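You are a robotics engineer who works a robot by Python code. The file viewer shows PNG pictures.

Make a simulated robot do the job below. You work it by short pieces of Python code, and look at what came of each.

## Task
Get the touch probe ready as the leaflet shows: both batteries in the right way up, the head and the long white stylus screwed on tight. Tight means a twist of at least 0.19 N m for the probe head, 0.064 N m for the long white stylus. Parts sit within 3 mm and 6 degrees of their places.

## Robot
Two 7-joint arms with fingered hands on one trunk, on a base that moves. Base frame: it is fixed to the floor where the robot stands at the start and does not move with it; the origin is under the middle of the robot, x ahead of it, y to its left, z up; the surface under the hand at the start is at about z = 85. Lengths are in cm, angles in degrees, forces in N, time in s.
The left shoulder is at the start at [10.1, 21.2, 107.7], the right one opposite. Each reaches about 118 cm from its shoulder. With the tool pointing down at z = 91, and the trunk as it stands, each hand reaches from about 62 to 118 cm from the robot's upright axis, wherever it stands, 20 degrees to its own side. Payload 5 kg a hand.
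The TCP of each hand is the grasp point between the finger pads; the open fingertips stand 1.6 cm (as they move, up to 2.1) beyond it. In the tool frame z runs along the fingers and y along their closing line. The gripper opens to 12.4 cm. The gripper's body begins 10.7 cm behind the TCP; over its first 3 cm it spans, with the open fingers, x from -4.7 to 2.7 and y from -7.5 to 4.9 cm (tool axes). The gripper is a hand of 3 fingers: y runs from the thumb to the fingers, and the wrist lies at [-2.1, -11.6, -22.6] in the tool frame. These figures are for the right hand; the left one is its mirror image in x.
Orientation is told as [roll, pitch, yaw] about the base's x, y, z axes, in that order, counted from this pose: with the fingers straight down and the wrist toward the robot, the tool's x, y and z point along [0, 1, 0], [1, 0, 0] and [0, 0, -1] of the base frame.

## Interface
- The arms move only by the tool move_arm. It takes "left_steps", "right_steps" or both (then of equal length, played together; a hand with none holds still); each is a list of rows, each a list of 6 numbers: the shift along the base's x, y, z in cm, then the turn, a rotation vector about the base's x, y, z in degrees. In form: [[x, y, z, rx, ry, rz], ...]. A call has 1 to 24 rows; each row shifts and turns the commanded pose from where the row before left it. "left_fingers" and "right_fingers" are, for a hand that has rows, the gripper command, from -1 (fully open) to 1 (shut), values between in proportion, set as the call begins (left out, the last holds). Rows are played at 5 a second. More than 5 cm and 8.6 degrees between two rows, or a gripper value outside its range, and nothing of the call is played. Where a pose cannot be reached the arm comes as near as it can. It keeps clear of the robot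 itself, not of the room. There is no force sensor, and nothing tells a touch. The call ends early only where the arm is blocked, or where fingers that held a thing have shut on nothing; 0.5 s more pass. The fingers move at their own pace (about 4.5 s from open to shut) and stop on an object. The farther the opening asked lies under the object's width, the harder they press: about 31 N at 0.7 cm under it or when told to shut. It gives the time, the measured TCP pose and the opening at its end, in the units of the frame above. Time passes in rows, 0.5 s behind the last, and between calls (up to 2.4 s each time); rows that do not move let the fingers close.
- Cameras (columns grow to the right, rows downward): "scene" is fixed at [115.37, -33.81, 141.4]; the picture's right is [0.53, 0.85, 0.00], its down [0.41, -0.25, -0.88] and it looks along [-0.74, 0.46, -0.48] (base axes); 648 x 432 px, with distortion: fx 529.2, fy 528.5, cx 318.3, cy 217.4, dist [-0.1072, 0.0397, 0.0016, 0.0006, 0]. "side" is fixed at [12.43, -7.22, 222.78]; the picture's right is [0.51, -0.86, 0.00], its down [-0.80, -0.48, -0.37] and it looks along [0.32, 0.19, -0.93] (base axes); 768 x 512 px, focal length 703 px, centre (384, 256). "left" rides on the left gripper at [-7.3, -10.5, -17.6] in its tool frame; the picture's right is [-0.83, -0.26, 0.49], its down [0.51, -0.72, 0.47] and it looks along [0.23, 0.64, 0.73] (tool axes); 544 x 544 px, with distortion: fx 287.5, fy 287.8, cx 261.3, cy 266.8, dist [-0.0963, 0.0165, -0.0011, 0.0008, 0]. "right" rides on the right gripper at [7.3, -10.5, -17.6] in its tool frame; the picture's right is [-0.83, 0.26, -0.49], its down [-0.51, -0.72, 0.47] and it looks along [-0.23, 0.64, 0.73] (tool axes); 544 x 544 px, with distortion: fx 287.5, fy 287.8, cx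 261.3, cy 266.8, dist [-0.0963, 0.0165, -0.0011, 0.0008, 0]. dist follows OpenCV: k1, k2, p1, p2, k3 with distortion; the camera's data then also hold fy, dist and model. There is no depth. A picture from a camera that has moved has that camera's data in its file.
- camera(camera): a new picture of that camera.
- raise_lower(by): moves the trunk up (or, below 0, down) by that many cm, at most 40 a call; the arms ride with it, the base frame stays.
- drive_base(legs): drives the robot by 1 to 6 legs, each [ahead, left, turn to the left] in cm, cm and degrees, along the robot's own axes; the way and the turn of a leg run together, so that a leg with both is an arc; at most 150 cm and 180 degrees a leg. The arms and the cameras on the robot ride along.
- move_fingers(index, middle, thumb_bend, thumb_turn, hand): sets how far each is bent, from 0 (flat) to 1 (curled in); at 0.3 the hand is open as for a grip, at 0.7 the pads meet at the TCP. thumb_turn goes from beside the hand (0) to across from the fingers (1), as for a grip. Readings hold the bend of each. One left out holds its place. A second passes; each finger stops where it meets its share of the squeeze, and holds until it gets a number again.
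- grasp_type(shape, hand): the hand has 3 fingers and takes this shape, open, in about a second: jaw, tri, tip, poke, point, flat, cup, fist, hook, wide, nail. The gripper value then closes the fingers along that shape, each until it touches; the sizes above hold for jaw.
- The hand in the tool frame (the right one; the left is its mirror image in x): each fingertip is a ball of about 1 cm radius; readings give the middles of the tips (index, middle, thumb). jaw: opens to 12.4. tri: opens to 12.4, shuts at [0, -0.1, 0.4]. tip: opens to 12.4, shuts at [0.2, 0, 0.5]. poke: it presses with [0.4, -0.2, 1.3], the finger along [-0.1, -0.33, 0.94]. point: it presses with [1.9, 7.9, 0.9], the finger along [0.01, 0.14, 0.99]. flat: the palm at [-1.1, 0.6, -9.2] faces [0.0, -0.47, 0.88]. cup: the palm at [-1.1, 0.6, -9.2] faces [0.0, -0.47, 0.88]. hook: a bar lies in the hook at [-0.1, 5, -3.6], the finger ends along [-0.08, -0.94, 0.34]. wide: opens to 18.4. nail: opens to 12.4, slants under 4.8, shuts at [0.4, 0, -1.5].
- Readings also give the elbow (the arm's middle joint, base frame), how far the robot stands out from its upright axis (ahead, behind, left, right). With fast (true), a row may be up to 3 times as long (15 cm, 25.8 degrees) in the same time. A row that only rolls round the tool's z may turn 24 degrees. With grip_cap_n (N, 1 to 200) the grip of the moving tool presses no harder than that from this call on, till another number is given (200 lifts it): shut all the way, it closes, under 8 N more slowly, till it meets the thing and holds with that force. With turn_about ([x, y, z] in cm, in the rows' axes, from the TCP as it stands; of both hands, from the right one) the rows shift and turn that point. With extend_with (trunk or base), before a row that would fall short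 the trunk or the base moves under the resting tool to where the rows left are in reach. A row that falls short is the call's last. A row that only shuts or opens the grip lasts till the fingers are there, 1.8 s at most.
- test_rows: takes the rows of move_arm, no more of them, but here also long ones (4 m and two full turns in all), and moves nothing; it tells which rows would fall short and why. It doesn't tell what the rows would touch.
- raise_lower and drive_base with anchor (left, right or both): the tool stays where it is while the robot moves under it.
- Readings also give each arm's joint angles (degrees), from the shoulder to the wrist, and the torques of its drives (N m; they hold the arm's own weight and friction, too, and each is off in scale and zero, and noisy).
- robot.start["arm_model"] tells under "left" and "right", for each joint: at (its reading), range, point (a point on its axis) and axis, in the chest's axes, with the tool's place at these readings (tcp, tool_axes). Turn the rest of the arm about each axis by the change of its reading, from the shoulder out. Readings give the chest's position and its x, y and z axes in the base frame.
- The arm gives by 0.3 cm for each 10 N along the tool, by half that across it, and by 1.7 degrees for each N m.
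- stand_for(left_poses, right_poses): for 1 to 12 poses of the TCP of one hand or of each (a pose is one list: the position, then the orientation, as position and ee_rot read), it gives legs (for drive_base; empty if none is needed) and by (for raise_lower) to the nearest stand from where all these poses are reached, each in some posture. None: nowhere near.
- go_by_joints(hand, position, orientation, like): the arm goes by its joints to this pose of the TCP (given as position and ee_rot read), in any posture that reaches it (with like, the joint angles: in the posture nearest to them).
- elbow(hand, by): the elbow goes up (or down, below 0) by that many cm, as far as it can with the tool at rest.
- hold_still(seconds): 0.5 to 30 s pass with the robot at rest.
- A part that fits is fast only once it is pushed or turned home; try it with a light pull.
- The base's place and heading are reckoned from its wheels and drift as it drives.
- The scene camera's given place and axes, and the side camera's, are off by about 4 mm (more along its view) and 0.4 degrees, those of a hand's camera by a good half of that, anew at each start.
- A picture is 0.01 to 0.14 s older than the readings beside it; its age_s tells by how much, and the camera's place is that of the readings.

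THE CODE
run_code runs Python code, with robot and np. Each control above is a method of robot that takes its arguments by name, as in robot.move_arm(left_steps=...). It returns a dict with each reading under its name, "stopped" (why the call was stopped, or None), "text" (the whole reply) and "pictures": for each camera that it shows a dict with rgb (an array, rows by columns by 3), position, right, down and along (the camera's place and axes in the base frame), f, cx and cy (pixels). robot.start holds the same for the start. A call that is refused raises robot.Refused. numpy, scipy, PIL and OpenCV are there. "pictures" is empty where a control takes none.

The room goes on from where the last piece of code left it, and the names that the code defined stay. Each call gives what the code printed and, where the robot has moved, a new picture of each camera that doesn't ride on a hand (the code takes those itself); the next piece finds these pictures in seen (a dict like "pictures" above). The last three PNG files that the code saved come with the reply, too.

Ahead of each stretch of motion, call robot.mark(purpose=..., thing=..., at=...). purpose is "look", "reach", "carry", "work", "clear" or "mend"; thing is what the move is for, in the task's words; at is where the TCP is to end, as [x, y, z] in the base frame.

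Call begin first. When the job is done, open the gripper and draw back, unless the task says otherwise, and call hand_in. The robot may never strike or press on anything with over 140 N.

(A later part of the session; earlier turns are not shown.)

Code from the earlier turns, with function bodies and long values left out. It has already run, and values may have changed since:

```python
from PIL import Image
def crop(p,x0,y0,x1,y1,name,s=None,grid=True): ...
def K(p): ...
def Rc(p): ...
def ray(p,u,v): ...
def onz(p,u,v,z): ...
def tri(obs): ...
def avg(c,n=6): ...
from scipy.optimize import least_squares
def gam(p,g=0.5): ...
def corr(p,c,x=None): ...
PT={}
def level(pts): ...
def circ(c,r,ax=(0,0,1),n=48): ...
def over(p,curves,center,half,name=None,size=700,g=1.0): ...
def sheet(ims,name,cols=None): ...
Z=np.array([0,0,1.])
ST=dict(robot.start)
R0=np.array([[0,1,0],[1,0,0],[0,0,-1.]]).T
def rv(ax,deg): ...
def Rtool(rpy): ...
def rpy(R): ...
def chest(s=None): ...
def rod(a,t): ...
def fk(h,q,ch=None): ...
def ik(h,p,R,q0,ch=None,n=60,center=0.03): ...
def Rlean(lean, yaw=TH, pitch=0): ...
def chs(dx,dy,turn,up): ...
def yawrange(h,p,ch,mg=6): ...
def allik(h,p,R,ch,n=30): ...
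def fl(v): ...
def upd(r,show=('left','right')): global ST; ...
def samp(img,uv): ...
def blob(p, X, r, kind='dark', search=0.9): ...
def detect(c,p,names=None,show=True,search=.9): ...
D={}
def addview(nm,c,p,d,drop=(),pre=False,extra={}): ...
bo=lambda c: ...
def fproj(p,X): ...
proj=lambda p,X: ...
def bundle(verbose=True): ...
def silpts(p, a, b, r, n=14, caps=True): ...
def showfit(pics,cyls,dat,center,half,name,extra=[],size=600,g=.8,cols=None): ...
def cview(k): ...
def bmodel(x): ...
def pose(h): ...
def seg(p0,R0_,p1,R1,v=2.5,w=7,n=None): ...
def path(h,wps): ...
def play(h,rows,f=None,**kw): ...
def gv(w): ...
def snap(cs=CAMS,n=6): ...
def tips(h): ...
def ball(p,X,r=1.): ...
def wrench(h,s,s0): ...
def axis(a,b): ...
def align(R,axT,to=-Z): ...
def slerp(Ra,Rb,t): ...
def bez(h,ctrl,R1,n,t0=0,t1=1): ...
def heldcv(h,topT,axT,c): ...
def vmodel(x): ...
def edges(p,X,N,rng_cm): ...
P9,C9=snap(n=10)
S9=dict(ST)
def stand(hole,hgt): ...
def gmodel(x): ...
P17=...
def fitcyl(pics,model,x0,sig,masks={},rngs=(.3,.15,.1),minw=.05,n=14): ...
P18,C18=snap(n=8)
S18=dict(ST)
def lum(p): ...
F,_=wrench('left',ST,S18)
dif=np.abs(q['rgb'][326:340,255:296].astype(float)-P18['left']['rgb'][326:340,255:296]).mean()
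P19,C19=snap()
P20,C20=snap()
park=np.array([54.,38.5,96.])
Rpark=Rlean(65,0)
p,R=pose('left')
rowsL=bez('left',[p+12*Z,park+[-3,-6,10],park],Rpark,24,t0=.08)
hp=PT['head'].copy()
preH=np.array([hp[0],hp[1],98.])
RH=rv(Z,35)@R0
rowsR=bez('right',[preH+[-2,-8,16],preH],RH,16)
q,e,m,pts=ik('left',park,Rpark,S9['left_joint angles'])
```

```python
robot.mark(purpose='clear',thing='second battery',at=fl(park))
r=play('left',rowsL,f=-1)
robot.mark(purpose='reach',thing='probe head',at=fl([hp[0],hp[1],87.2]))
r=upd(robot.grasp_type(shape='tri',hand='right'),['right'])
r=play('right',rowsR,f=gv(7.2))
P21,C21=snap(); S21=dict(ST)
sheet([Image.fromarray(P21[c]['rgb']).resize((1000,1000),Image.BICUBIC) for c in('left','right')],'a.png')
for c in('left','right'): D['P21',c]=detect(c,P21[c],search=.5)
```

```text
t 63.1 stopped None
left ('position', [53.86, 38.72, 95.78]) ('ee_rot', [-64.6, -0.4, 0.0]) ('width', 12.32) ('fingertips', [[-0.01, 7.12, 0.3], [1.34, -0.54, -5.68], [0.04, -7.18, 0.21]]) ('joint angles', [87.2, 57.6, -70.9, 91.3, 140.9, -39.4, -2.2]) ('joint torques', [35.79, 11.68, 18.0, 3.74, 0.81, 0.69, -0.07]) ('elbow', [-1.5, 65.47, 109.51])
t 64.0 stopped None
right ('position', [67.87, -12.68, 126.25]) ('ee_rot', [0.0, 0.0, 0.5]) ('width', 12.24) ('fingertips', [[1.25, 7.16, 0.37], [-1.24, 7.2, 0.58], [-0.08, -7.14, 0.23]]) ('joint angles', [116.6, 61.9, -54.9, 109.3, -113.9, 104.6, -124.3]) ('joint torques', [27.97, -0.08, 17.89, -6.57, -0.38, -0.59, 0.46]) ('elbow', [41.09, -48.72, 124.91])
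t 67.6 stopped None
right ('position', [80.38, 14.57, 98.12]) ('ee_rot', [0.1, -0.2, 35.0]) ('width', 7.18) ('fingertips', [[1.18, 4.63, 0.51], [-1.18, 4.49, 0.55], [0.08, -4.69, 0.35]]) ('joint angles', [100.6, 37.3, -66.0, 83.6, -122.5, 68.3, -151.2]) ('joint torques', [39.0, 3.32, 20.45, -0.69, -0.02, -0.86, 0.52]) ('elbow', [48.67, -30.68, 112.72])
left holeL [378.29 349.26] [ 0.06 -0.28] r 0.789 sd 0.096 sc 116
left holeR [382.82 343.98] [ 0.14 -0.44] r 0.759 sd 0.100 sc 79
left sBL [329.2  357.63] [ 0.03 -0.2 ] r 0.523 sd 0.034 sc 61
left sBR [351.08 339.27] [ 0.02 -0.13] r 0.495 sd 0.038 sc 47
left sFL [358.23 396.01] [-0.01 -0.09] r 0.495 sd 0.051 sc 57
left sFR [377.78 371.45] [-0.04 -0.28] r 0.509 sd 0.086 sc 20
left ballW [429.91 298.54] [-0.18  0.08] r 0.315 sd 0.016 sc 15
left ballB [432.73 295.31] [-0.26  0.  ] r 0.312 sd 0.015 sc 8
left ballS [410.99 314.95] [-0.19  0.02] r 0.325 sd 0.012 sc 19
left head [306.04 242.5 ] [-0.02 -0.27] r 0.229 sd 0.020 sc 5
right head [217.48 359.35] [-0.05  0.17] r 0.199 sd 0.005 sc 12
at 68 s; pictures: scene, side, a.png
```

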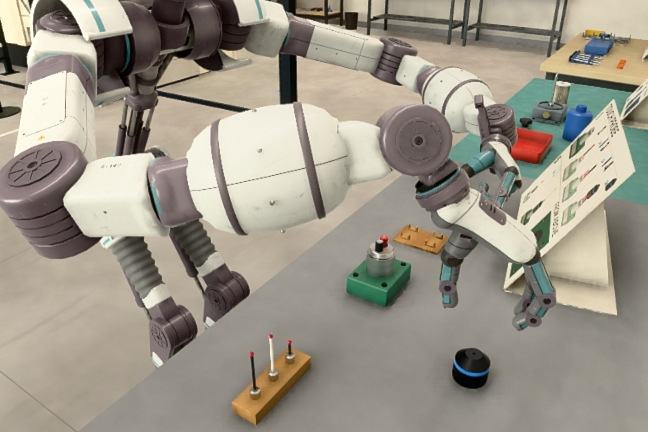

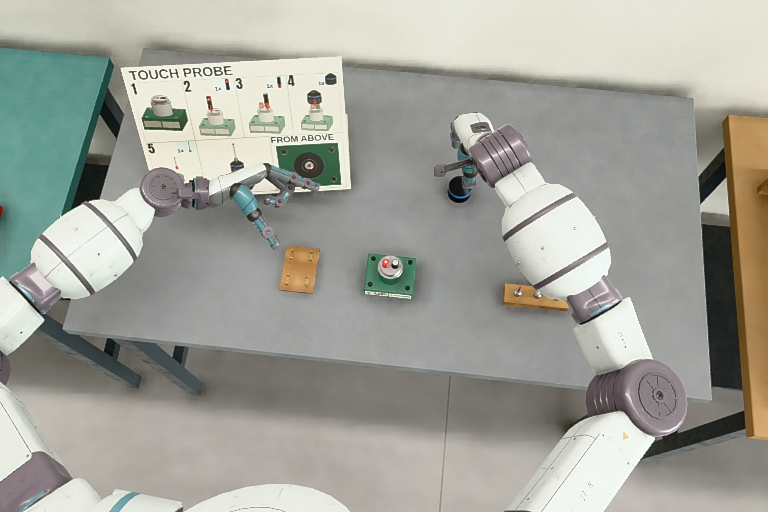

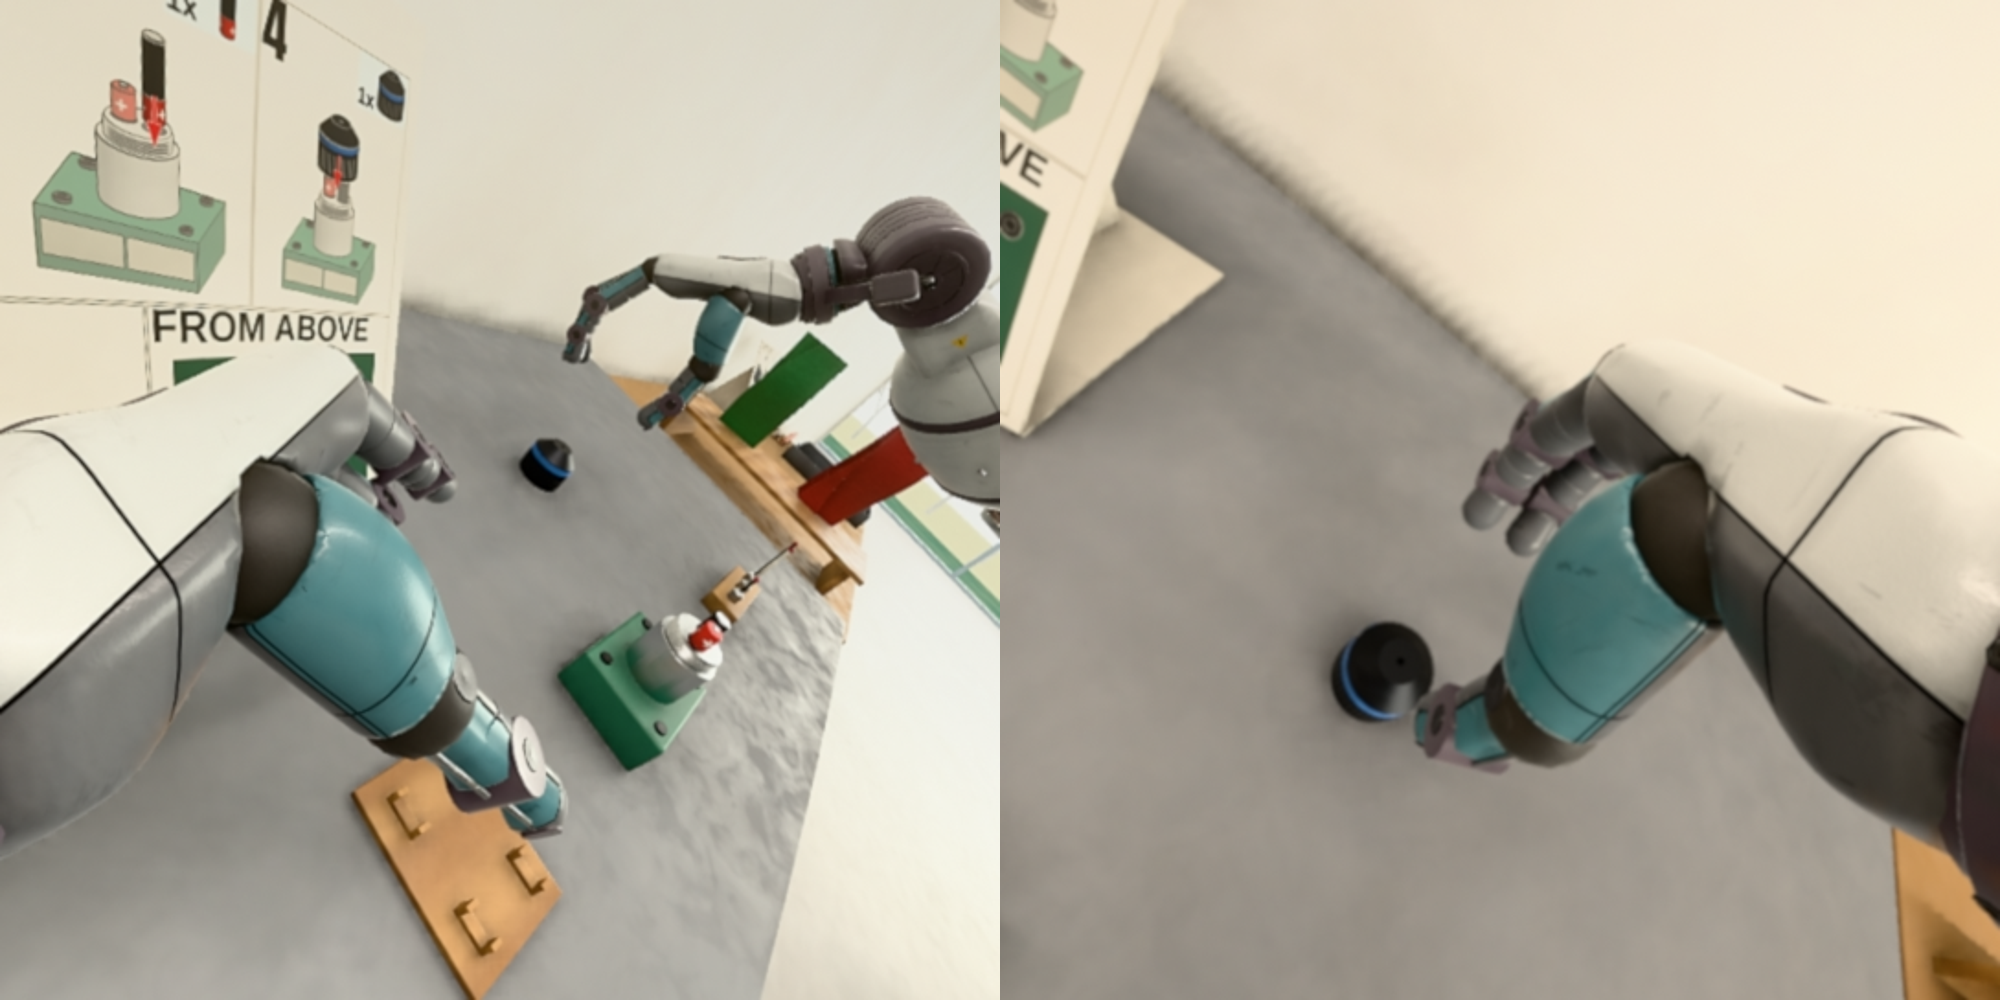

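```python
addview('P21','right',P21['right'],D['P21','right'])
addview('P21','left',P21['left'],D['P21','left'],('holeL','holeR','sFR','ballB','head'))
bundle()
body=(PT['holeL']+PT['holeR'])/2; hp=PT['head'].copy()
r=upd(robot.elbow(hand='right',by=14),['right'])
gH=np.array([hp[0]-.02,hp[1]+.06,87.15])-RH@[0,0.0,0]
S22a=dict(ST)
r=play('right',path('right',[(gH+1.5*Z,RH,dict(n=6)),(gH,RH,dict(n=3))]))
P22,C22=snap(); S22=dict(ST); print(tips('right')-hp)
def headcv(top,ax=Z): return [circ(top,1.1,ax),circ(top,.2,ax),circ(top-1.3*ax,2.47,ax),circ(top-4.3*ax,2.47,ax)]
sheet([over(C22[c],[ball(C22[c],t) for t in tips('right')]+headcv(hp),hp-2*Z,7,size=650,g=.7) for c in('right','scene','left')],'a.png')
D['P22','right']=detect('right',P22['right'],search=.5)
```

```text
scene [-0.25 -0.17 -0.02 -0.22 -0.63 -0.25] [0.22 0.22 0.25 0.14 0.14 0.17]
side [ 0.    0.14 -0.19  0.05  0.17 -0.05] [0.33 0.33 0.27 0.13 0.13 0.09]
left [ 0.15 -0.06  0.17 -0.09 -0.21 -0.18] [0.07 0.09 0.07 0.09 0.08 0.08]
right [ 0.04  0.1   0.19 -0.09  0.06  0.14] [0.12 0.12 0.13 0.14 0.14 0.12]
bBL [50.34 39.92 85.39] [0.12 0.1  0.08]
bBR [53.26 33.52 85.37] [0.11 0.08 0.08]
bFL [41.25 35.75 85.39] [0.11 0.09 0.09]
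bFR [44.13 29.41 85.4 ] [0.1  0.08 0.08]
ballB [ 68.31 -14.15  94.53] [0.11 0.09 0.08]
ballS [64.99 -6.84 90.53] [0.1  0.08 0.07]
ballW [ 66.65 -10.5   94.56] [0.11 0.09 0.08]
head [80.08 14.56 89.28] [0.11 0.08 0.09]
holeL [54.75 18.15 93.06] [0.09 0.06 0.05]
holeR [55.51 16.46 93.06] [0.09 0.06 0.05]
sBL [56.11 21.94 88.49] [0.09 0.06 0.05]
sBR [59.25 15.02 88.49] [0.1  0.06 0.05]
sFL [50.99 19.61 88.5 ] [0.09 0.06 0.05]
sFR [54.14 12.67 88.5 ] [0.09 0.06 0.05]
drift [ 0.01 -0.04  0.07] cost 23.51049476908255 []
{'P0left': array([ 0.02, -0.02,  0.01, -0.04, -0.03, -0.  ]), 'P0right': array([-0.06, -0.  ,  0.04, -0.01,  0.02, -0.01]), 'P1left': array([ 0.02,  0.  , -0.01,  0.01, -0.04, -0.01]), 'P2left': array([-0.  , -0.01,  0.01,  0.01,  0.03,  0.02]), 'P1right': array([ 0.02, -0.01, -0.05, -0.01,  0.04, -0.01]), 'P2right': array([ 0.02,  0.  ,  0.01, -0.  , -0.04,  0.02]), 'P3left': array([ 0.01,  0.06,  0.03,  0.05, -0.01, -0.01]), 'P8left': array([ 0.01, -0.02, -0.05, -0.01, -0.06,  0.  ]), 'P17left': array([-0.01, -0.  , -0.01,  0.  , -0.  , -0.01]), 'P9left': array([-0.03, -0.03,  0.  , -0.06,  0.03,  0.03]), 'P21right': array([ 0.02,  0.02, -0.  ,  0.02, -0.02,  0.01]), 'P21left': array([-0.01,  0.02,  0.01,  0.03,  0.06, -0.03])}
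t 69.3 stopped None
right ('position', [80.37, 14.74, 98.02]) ('ee_rot', [0.1, -0.2, 35.0]) ('width', 7.18) ('fingertips', [[1.18, 4.63, 0.51], [-1.18, 4.49, 0.55], [0.08, -4.69, 0.35]]) ('joint angles', [124.9, 39.1, -103.5, 83.7, -105.8, 50.2, -141.6]) ('joint torques', [39.21, -2.46, 21.05, -7.08, 0.03, -0.76, 0.47]) ('elbow', [49.43, -31.56, 126.56])
t 71.5 stopped None
right ('position', [80.06, 14.33, 87.04]) ('ee_rot', [0.0, 0.2, 35.0]) ('width', 7.18) ('fingertips', [[1.18, 4.63, 0.51], [-1.18, 4.49, 0.55], [0.08, -4.69, 0.35]]) ('joint angles', [117.1, 37.9, -105.9, 81.6, -112.9, 43.4, -137.6]) ('joint torques', [39.63, 0.01, 20.54, -6.1, -0.02, -0.76, 0.52]) ('elbow', [49.59, -30.5, 121.86])
[[ 3.09  3.39 -2.77]
 [ 4.33  1.38 -2.81]
 [-3.91 -2.85 -2.58]]
right head [280.61 316.06] [ 0.12 -0.21] r 0.232 sd 0.016 sc 17
at 72 s; pictures: scene, side, a.png
```

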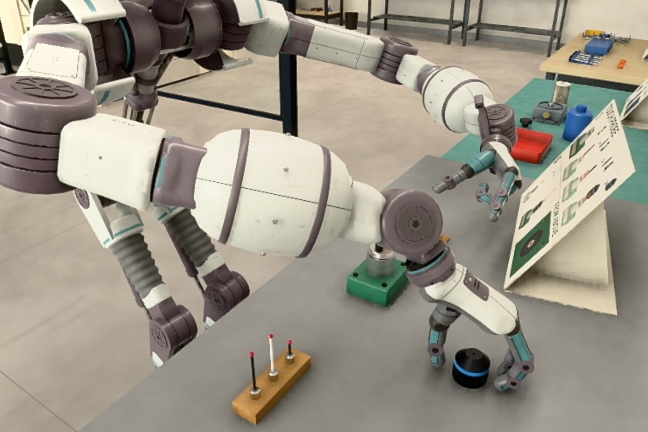

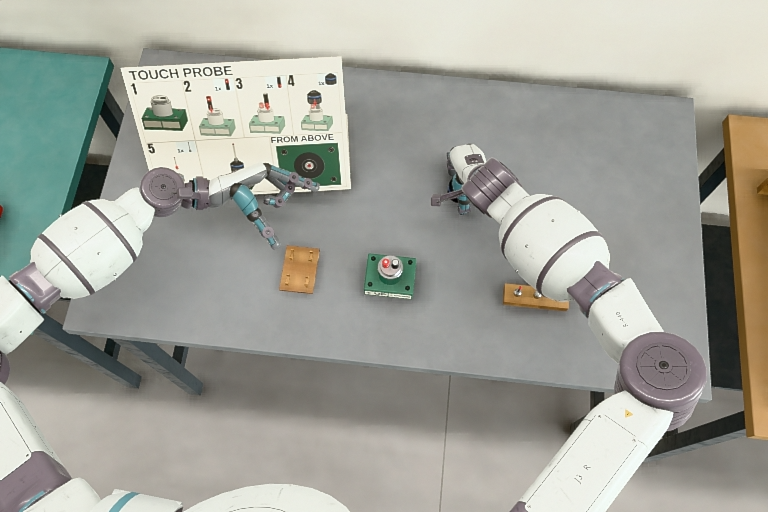

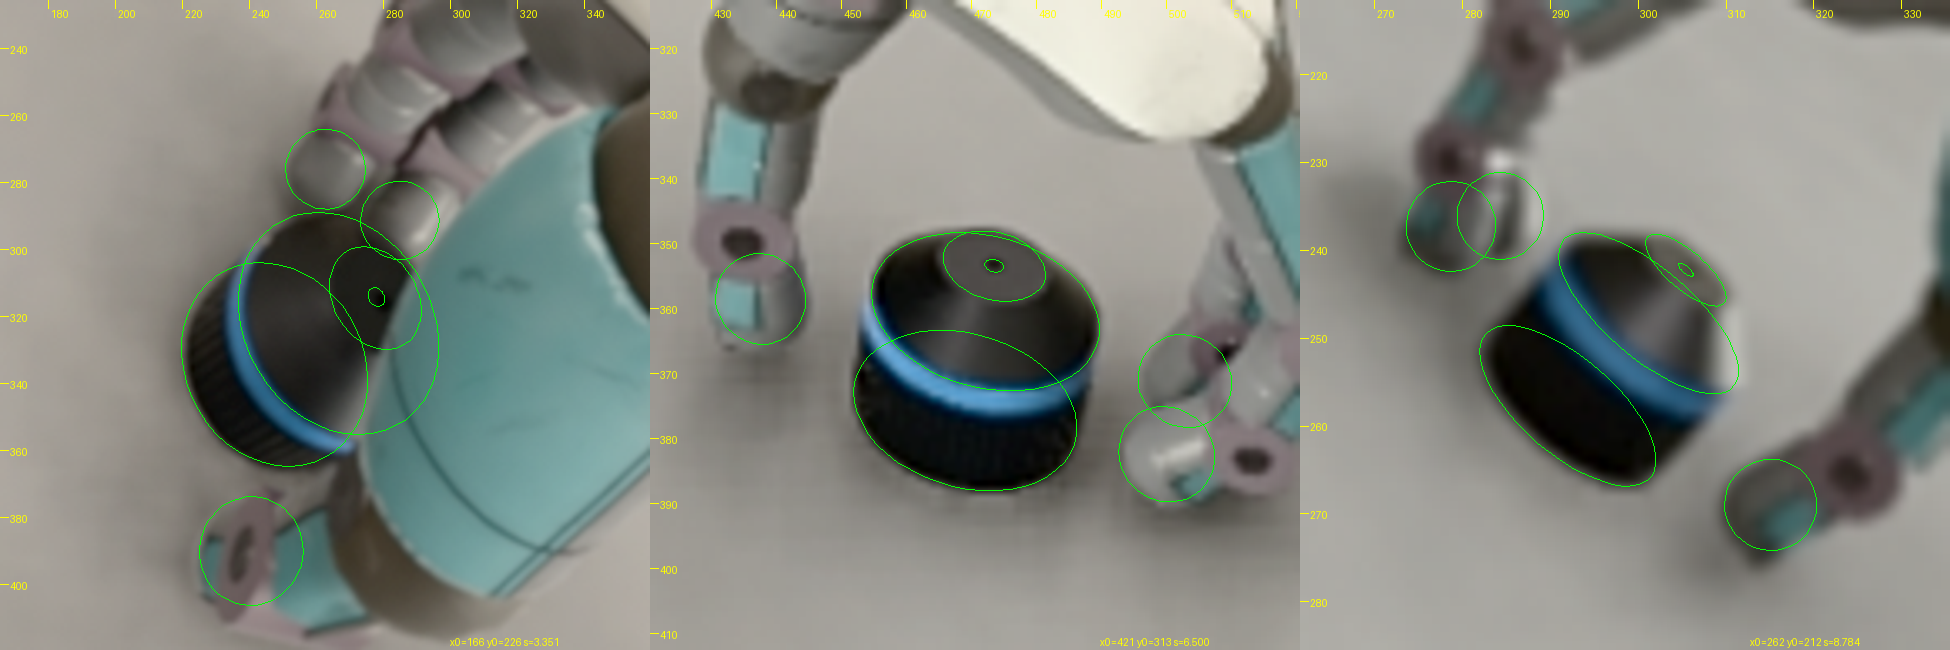

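```python
r=play('right',[[0.03,.16,.05,0,0,0]]+[[0]*6]*7,f=1,grip_cap_n=12)
print(wrench('right',ST,S22),ST['right_bend'])
P23,C23=snap(); S23=dict(ST)
sheet([over(C23[c],[ball(C23[c],t) for t in tips('right')]+headcv(hp),hp-2*Z,6,size=650,g=.7) for c in('right','scene','left')],'a.png')
```

```text
t 73.6 stopped None
right ('position', [80.03, 14.57, 87.05]) ('ee_rot', [0.0, 0.2, 35.0]) ('width', 4.33) ('fingertips', [[1.2, 2.78, 0.48], [-1.23, 3.0, 0.32], [-0.02, -3.33, 0.25]]) ('joint angles', [117.1, 37.8, -105.8, 81.6, -113.0, 43.4, -137.5]) ('joint torques', [40.13, -0.86, 21.07, -6.66, -0.01, -0.75, 0.52]) ('elbow', [49.96, -30.61, 121.73])
(array([-0.07,  0.05, -0.61]), array([-0.03, -0.93,  0.2 , -0.48,  0.05,  0.06, -0.  ])) [0.58, 0.57, 0.56, 1.0]
at 74 s; pictures: scene, side, a.png
```

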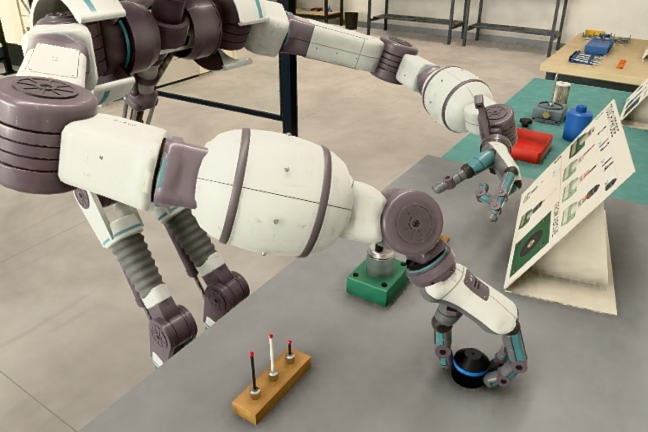

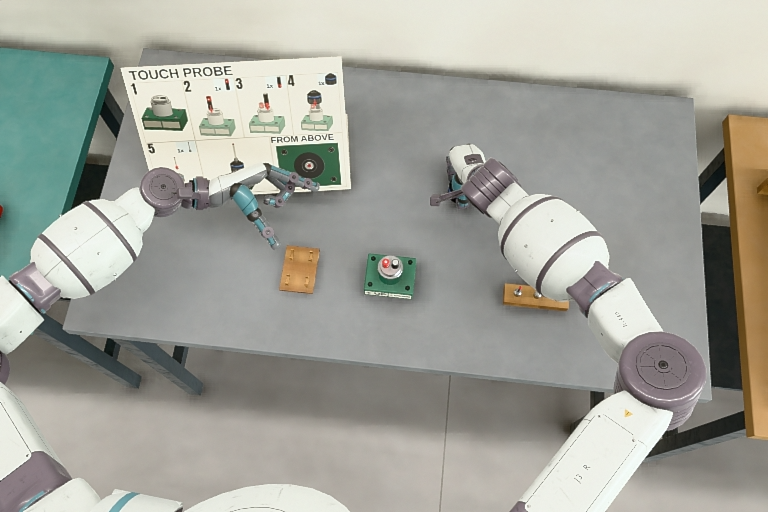

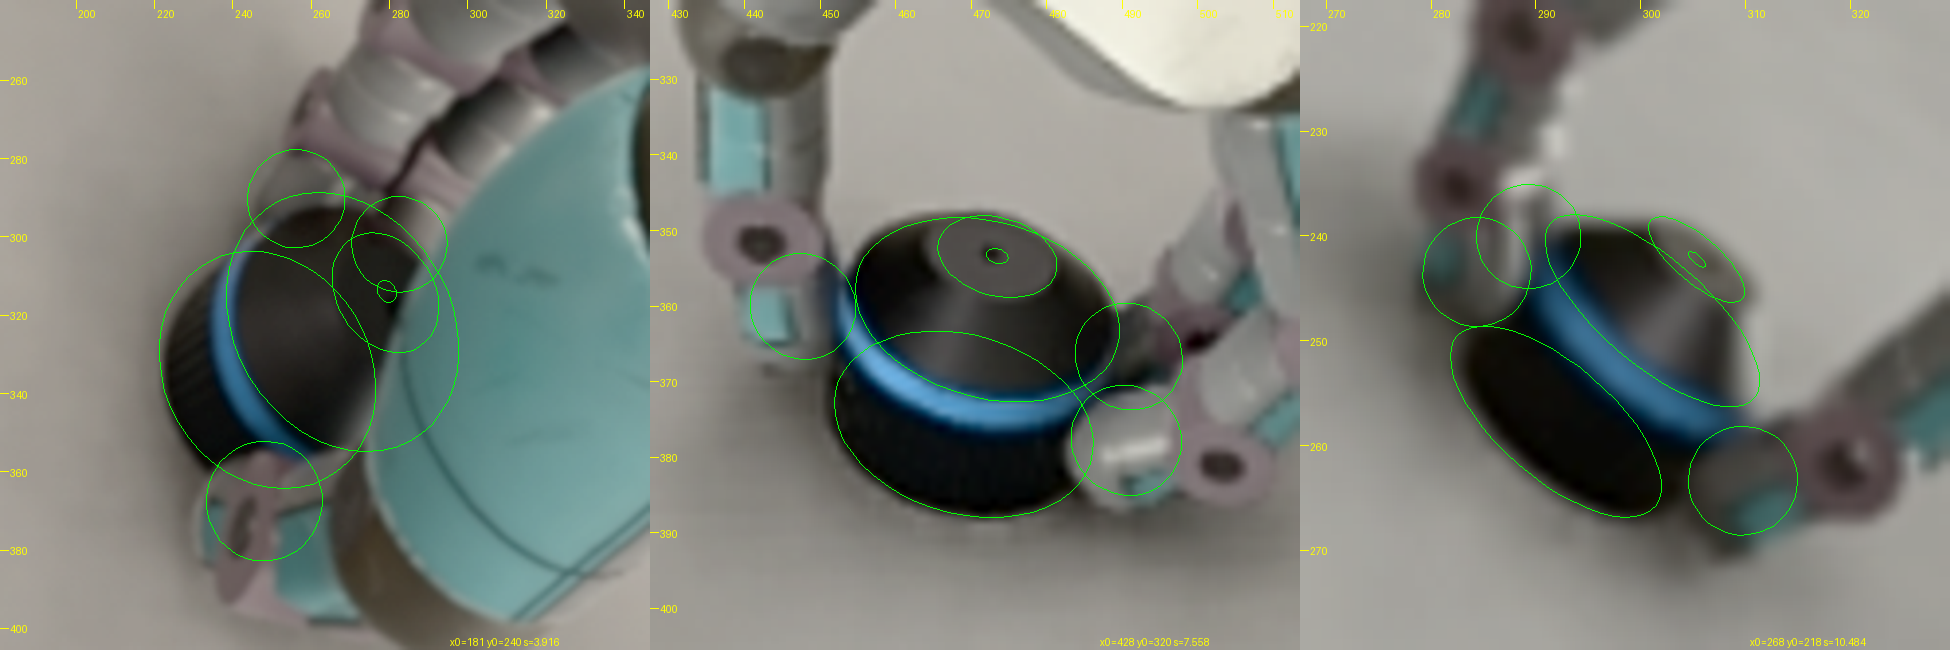

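```python
p,R=pose('right'); hT=np.array([-.1,-.2,p[2]-(hp[2]-4.3)])  # rim centre in the tool frame
R60=rv(Z,58)@R0; tg=np.array([body[0],body[1],95.8])-R60@hT
robot.mark(purpose='carry',thing='probe head',at=fl(tg-3.4*Z))
rows=bez('right',[p+14*Z,tg+[4,0,6],tg],R60,18)
t=robot.test_rows(right_steps=rows)['text']; print(t)
print(robot.test_rows(right_steps=rows+[[0,0,-3.4,0,0,0]]+[[0,0,0,0,0,-60]]*5)['text'])
if 'every row' in t:
    r=play('right',rows)
    P24,C24=snap(n=8); S24=dict(ST); p,R=pose('right')
    bcv=[circ(body,2.03),circ(body-1.05*Z,2.48),circ(body-4.72*Z,2.48)]
    sheet([over(C24[c],headcv(p+R@hT+4.3*Z)+bcv,body+2*Z,7,size=650,g=.7) for c in('right','scene','left')],'a.png')
    for c in('left','right'): D['P24',c]=detect(c,P24[c],['sBL','sBR','sFL','sFR'],search=.5)
```

```text
every row is in reach
right fingertips at the last pose, as now bent (base frame): [[55.6, 20.7, 97.5], [57.7, 19.5, 97.6], [53.3, 14.8, 97.7]]
every row is in reach
right fingertips at the last pose, as now bent (base frame): [[52.7, 19.6, 94.1], [54.7, 20.8, 94.2], [56.6, 14.7, 94.3]]
t 77.7 stopped None
right ('position', [55.14, 17.57, 98.15]) ('ee_rot', [-0.2, 0.0, 57.8]) ('width', 4.08) ('fingertips', [[1.2, 2.78, 0.48], [-1.23, 3.0, 0.32], [0.01, -3.35, 0.36]]) ('joint angles', [126.3, 46.1, -103.4, 117.3, -113.0, 51.4, -136.6]) ('joint torques', [32.5, -2.73, 21.48, -6.21, 0.01, -0.66, 0.53]) ('elbow', [47.67, -37.15, 127.47])
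left sBL [329.34 357.68] [ 0.05 -0.14] r 0.522 sd 0.037 sc 54
left sBR [350.9  339.52] [-0.01  0.03] r 0.459 sd 0.044 sc 47
left sFL [358.29 396.07] [ 0.02 -0.01] r 0.493 sd 0.049 sc 55
left sFR [378.08 371.3 ] [ 0.01 -0.26] r 0.493 sd 0.081 sc 21
right sBL [217.88 315.83] [ 0.09 -0.06] r 0.497 sd 0.019 sc 47
right sBR [253.78 382.51] [-0.36 -0.46] r 0.448 sd 0.060 sc 4
right sFL [172.25 340.76] [ 0.08 -0.03] r 0.496 sd 0.014 sc 60
right sFR [214.52 411.96] [ 0.07 -0.04] r 0.491 sd 0.017 sc 56
at 78 s; pictures: scene, side, a.png
```

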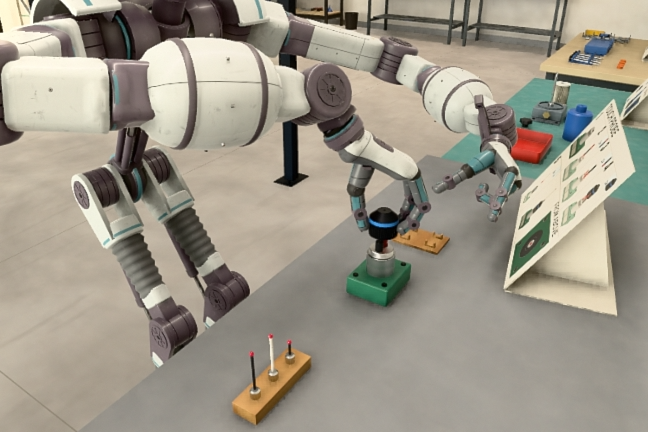

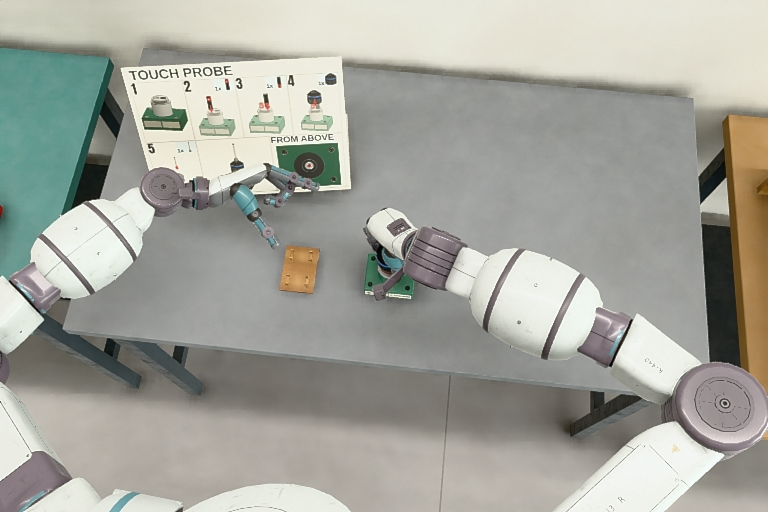

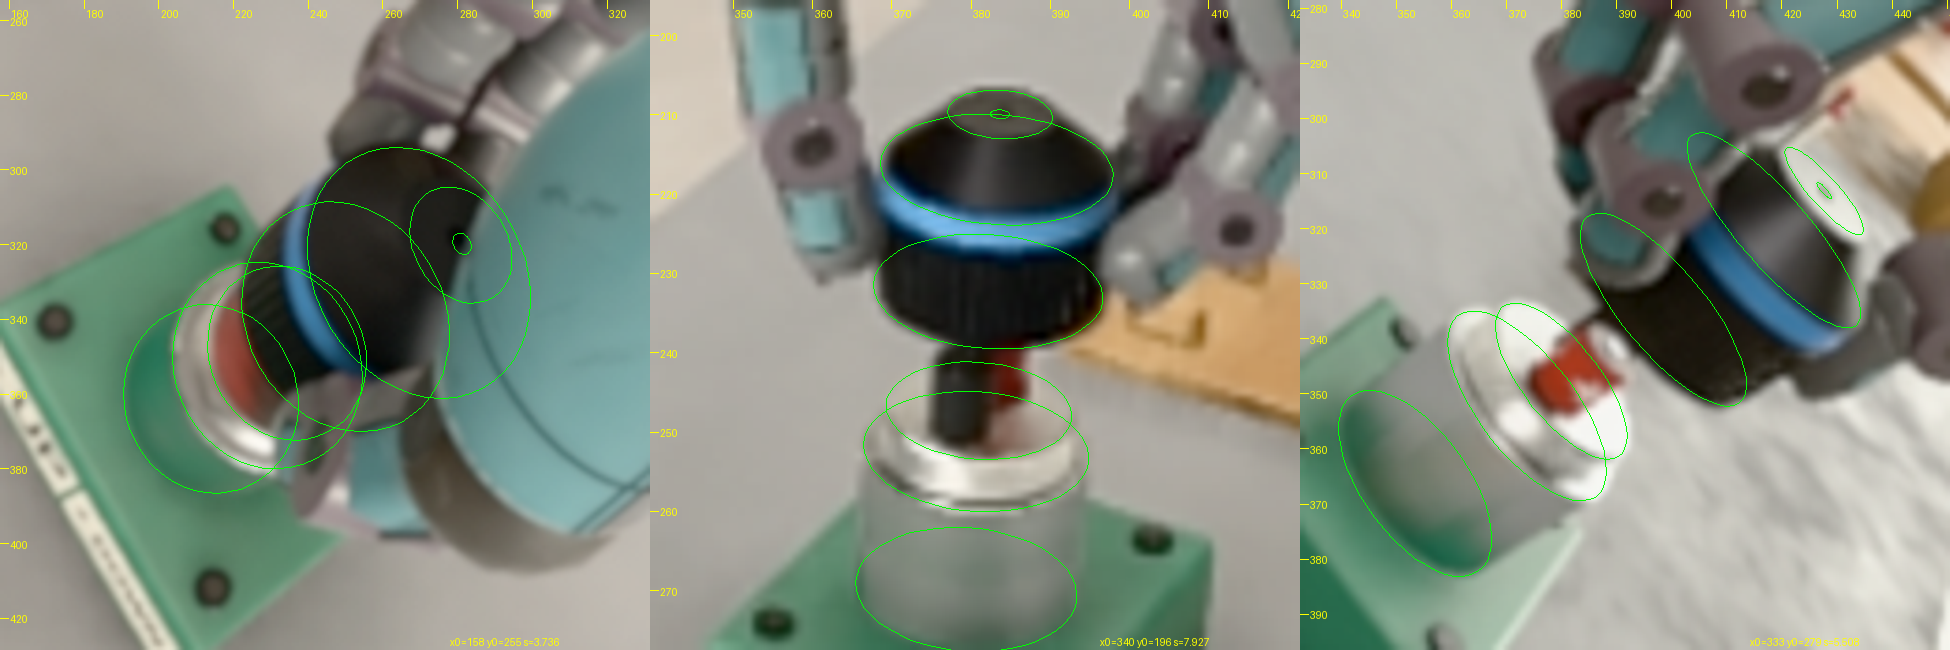

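```python
addview('P24','right',P24['right'],D['P24','right'],('sBR',))
bundle(False); body=(PT['holeL']+PT['holeR'])/2; print(body)
def arcs(p,c,ax,r,a0,a1,n=24):
    v=p['position']-c; u=v-ax*(v@ax); u/=np.linalg.norm(u); w=np.cross(ax,u)
    th=np.radians(np.linspace(a0,a1,n)); d=np.outer(np.cos(th),u)+np.outer(np.sin(th),w); X=c+r*d
    N=np.cross(np.cross(ax,d),X-p['position']); N/=np.linalg.norm(N,axis=1)[:,None]
    return X,N
def fitgen(pics,feat,x0,sig,rngs=(.15,.1,.08),minw=.02):
    x=np.array(x0,float)
    for rg in rngs:
        dat=[]
        for c,p in pics.items():
            X,N=feat(c,p,x); E,n2,W=edges(p,X,N,rg); dat.append((c,p,0,E,n2,W>minw))
        def res(x):
            e=np.concatenate([(((proj(p,feat(c,p,x)[0])-E)*n2).sum(1)[ok])/.25 for c,p,ci,E,n2,ok in dat])
            return np.r_[np.sign(e)*1.5*np.sqrt(np.log1p((e/1.5)**2)),(x-x0)/sig]
        s=least_squares(res,x); x=s.x
    return x,np.sqrt(np.diag(np.linalg.pinv(s.jac.T@s.jac))),dat
def cat(L): return np.concatenate([l[0] for l in L]),np.concatenate([l[1] for l in L])
def tilt(x): ax=np.array([x[3],x[4],0])*np.pi/180+Z; return ax/np.linalg.norm(ax)
def hfeat(c,p,x):
    ax=tilt(x); L=[arcs(p,x[:3],ax,x[5],*{'scene':(-75,75),'left':(-75,25),'right':(-60,15)}[c])]
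    if c=='scene': L+=[arcs(p,x[:3]+x[6]*ax,ax,x[7],120,240,12)]
    if c=='left': L+=[arcs(p,x[:3]+x[6]*ax,ax,x[7],-85,85,14)]
    L+=[arcs(p,x[:3]+x[8]*ax,ax,2.47,*{'scene':(-75,75),'left':(-65,15),'right':(-60,25)}[c])]
    return cat(L)
CL=cview('P21left')
def leftfix(pic): q=dict(CL); q['rgb']=pic['rgb']; return q
pics={'right':cview('P24right'),'scene':corr(P24['scene'],'scene'),'left':leftfix(P24['left'])}
p,R=pose('right')
x,sd,dat=fitgen(pics,hfeat,[*(p+R@hT),0,0,2.5,4.3,1.15,3.05],np.array([.3,.3,.3,2,2,.05,.05,.1,.1])); print(x,sd,x[:3]-body); XH=x
bcv=[circ(body,2.03),circ(body-1.05*Z,2.5),circ(body-4.72*Z,2.5)]
showfit(pics,[],dat,body+2.5*Z,5.5,'a.png',extra=headcv(x[:3]+4.3*tilt(x),tilt(x))+bcv,size=660)
def bfeat(c,p,x):
    L=[arcs(p,x[:3]-4.72*Z,Z,x[3],-70,70)]
    if c!='right':
        X,N,T=silpts(p,x[:3]-4.5*Z,x[:3]-1.3*Z,x[3],caps=False); L+=[(X,N)]
    return cat(L)
for c in pics:
    xx,sd,_=fitgen({c:pics[c]},bfeat,[*body,2.5],np.array([.3,.3,.001,.05])); print(c,xx[:3]-body,xx[3],sd)
```

```text
scene [-0.23 -0.18  0.01 -0.2  -0.64 -0.22] [0.22 0.22 0.24 0.14 0.14 0.16]
side [ 0.02  0.13 -0.12  0.04  0.18 -0.05] [0.33 0.32 0.24 0.13 0.13 0.09]
left [ 0.15 -0.08  0.19 -0.09 -0.21 -0.18] [0.07 0.08 0.06 0.09 0.08 0.08]
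right [ 0.01  0.07  0.18 -0.12  0.05  0.16] [0.1  0.1  0.11 0.14 0.13 0.11]
drift [ 0.01 -0.04  0.07] cost 24.045815306344878 []
[55.16 17.32 93.07]
[55.16 17.5  95.86 -1.83  0.38  2.47  4.48  1.18  3.14] [0.02 0.01 0.02 0.21 0.18 0.02 0.02 0.01 0.02] [0.   0.18 2.79]
right [ 0.02 -0.02  0.  ] 2.53034213353914 [0.03 0.01 0.   0.02]
scene [-0.08  0.11  0.  ] 2.476266792463471 [0.03 0.03 0.   0.01]
left [ 0.02 -0.12  0.  ] 2.518676150800224 [0.01 0.02 0.   0.01]
at 78 s; pictures: a.png
```

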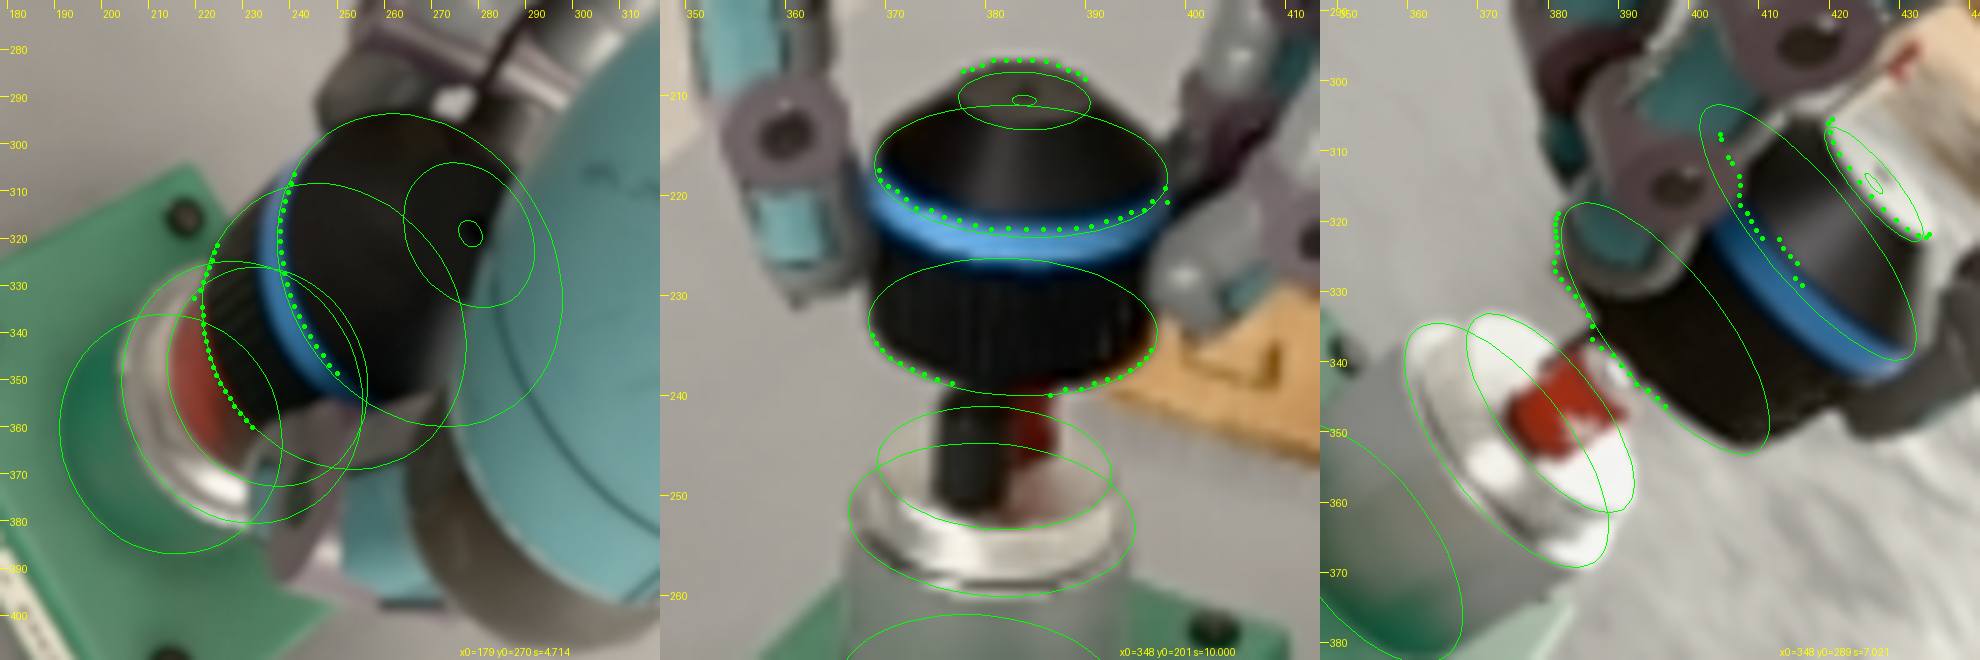

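```python
r=play('right',[[.04,-.16,-.5,0,1.1,0]]+[[0,0,-.5,0,0,0]]*4)
def measure_head(z0,name='a.png',feat=None,cams=('right','scene','left'),tl=2,n=6):
    PP,CC=snap(['right','scene','left'],n=n)
    cr=dict(CC['right']); d=detect('right',PP['right'],['sBL','sBR','sFL','sFR'],show=False,search=.5)
    g=[b[1] for b in d.values() if b[3]<.03 and b[4]>25]
    if g: cr['position']=cr['position']-np.r_[np.mean(g,0),0]; print('right off',np.mean(g,0),len(g))
    pics={'right':cr,'scene':CC['scene'],'left':leftfix(PP['left'])}
    x,sd,dat=fitgen({c:pics[c] for c in cams},feat or hfeat,[body[0],body[1],z0,0,0,2.47,4.46,1.18,3.14],np.array([.3,.3,.3,tl,tl,.01,.01,.01,.01])); print(x,sd[:5],x[:3]-body)
    showfit(pics,[],dat,body+1.5*Z,5,name,extra=[circ(x[:3]+4.46*tilt(x),1.18,tilt(x)),circ(x[:3],2.47,tilt(x))]+bcv[1:],size=660)
    return x,pics
x,pics=measure_head(93.36); S25=dict(ST); print(wrench('right',S25,S24))
```

```text
t 79.1 stopped None
right ('position', [55.13, 17.56, 95.52]) ('ee_rot', [0.7, 0.5, 58.4]) ('width', 4.08) ('fingertips', [[1.2, 2.78, 0.48], [-1.23, 3.0, 0.32], [0.01, -3.35, 0.36]]) ('joint angles', [124.9, 46.0, -104.6, 116.5, -113.7, 49.3, -137.1]) ('joint torques', [32.57, -2.13, 21.19, -5.71, 0.05, -0.86, 0.44]) ('elbow', [48.07, -36.8, 126.35])
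right off [ 0.1  -0.11] 3
[55.07 17.49 93.27 -0.58 -0.28  2.47  4.47  1.17  3.14] [0.01 0.01 0.01 0.16 0.18] [-0.09  0.17  0.2 ]
(array([ 0.27, -0.44,  0.17]), array([ 0.21,  0.91, -0.3 ,  0.3 , -0.02, -0.1 , -0.11]))
at 79 s; pictures: scene, side, a.png
```

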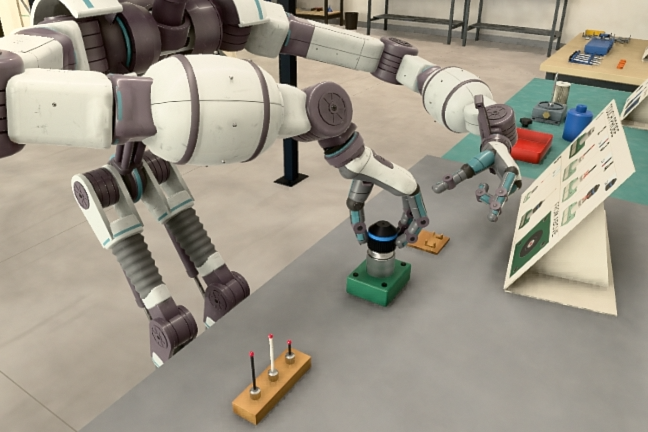

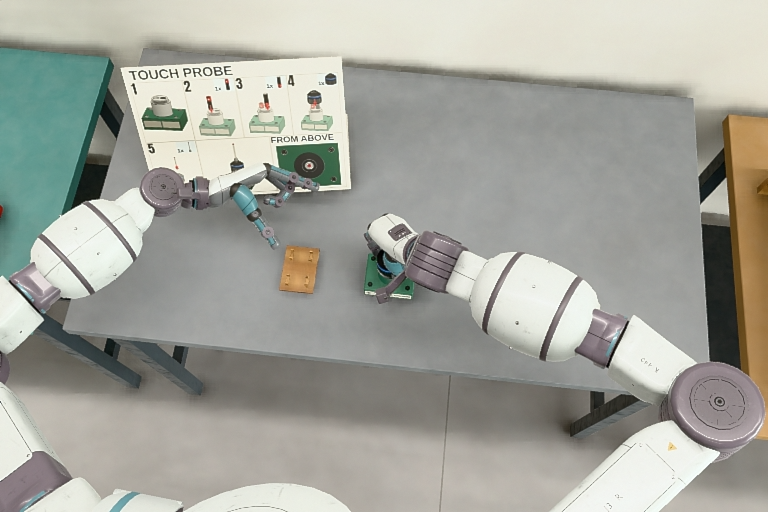

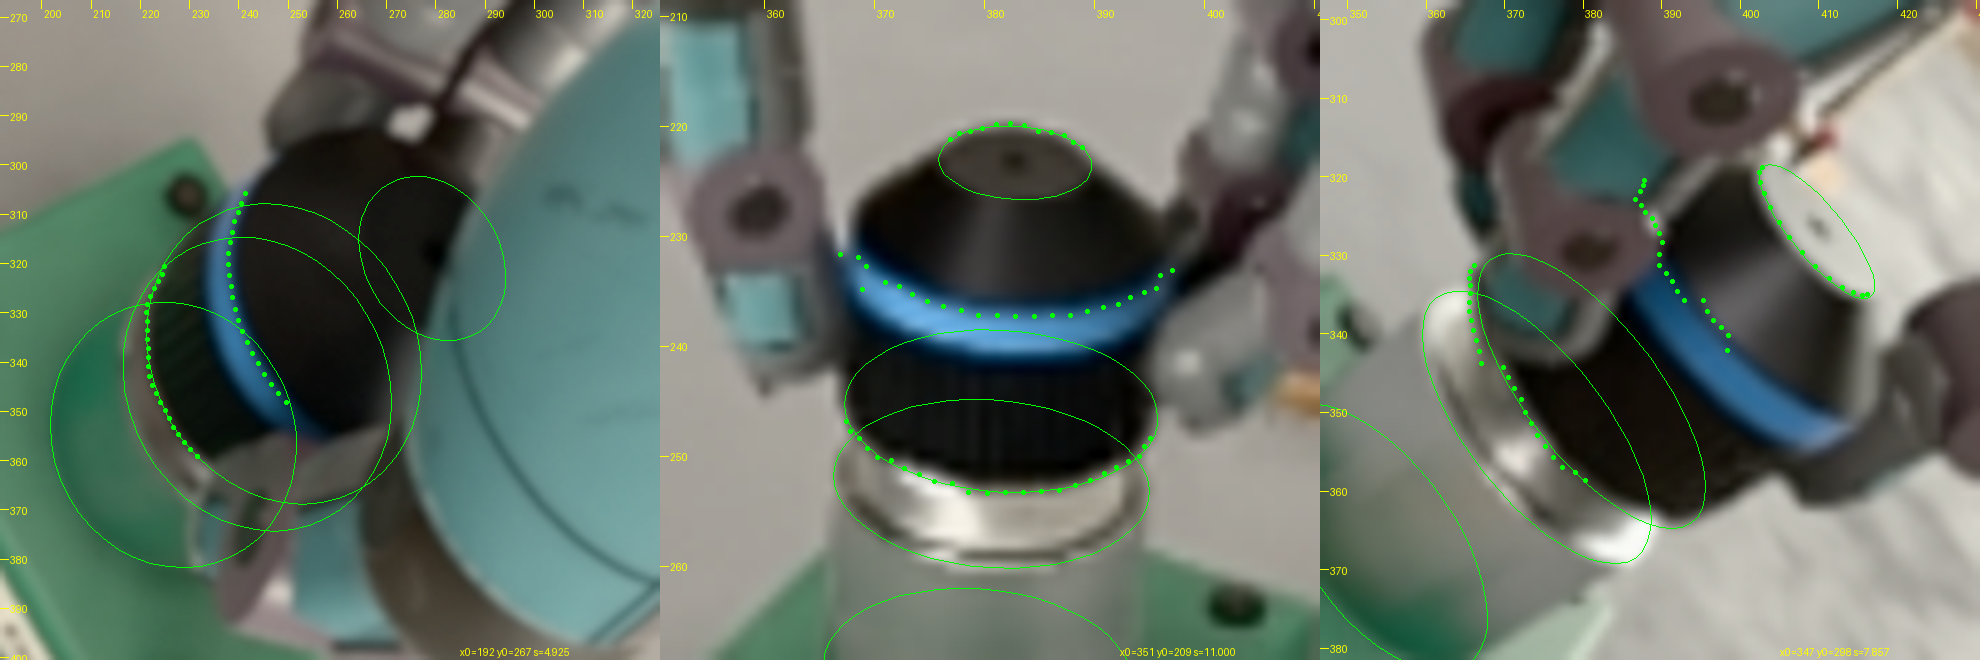

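```python
r=play('right',[[.06,-.15,-.05,0,0,0],[0,0,-.1,0,0,0]]+[[0,0,-.18,0,0,0]]*3)
x,pics=measure_head(92.65); S26=dict(ST); print(wrench('right',S26,S25))
```

```text
t 80.5 stopped None
right ('position', [55.22, 17.45, 94.68]) ('ee_rot', [0.7, 0.5, 58.4]) ('width', 4.11) ('fingertips', [[1.31, 2.8, 0.49], [-1.29, 2.85, 0.58], [0.06, -3.44, 0.39]]) ('joint angles', [124.2, 46.1, -104.8, 116.4, -114.5, 48.9, -137.0]) ('joint torques', [33.08, -1.81, 22.5, -5.51, -0.12, -1.02, 0.62]) ('elbow', [47.72, -37.1, 125.72])
right off [-0.02 -0.04] 3
[54.96 17.2  92.55  1.99  0.75  2.49  4.46  1.18  3.15] [0.01 0.02 0.01 0.19 0.23] [-0.21 -0.12 -0.52]
(array([-0.1 , -0.21, -1.84]), array([-0.67,  0.35,  0.22,  0.26, -0.08,  0.06,  0.15]))
at 80 s; pictures: scene, side, a.png
```

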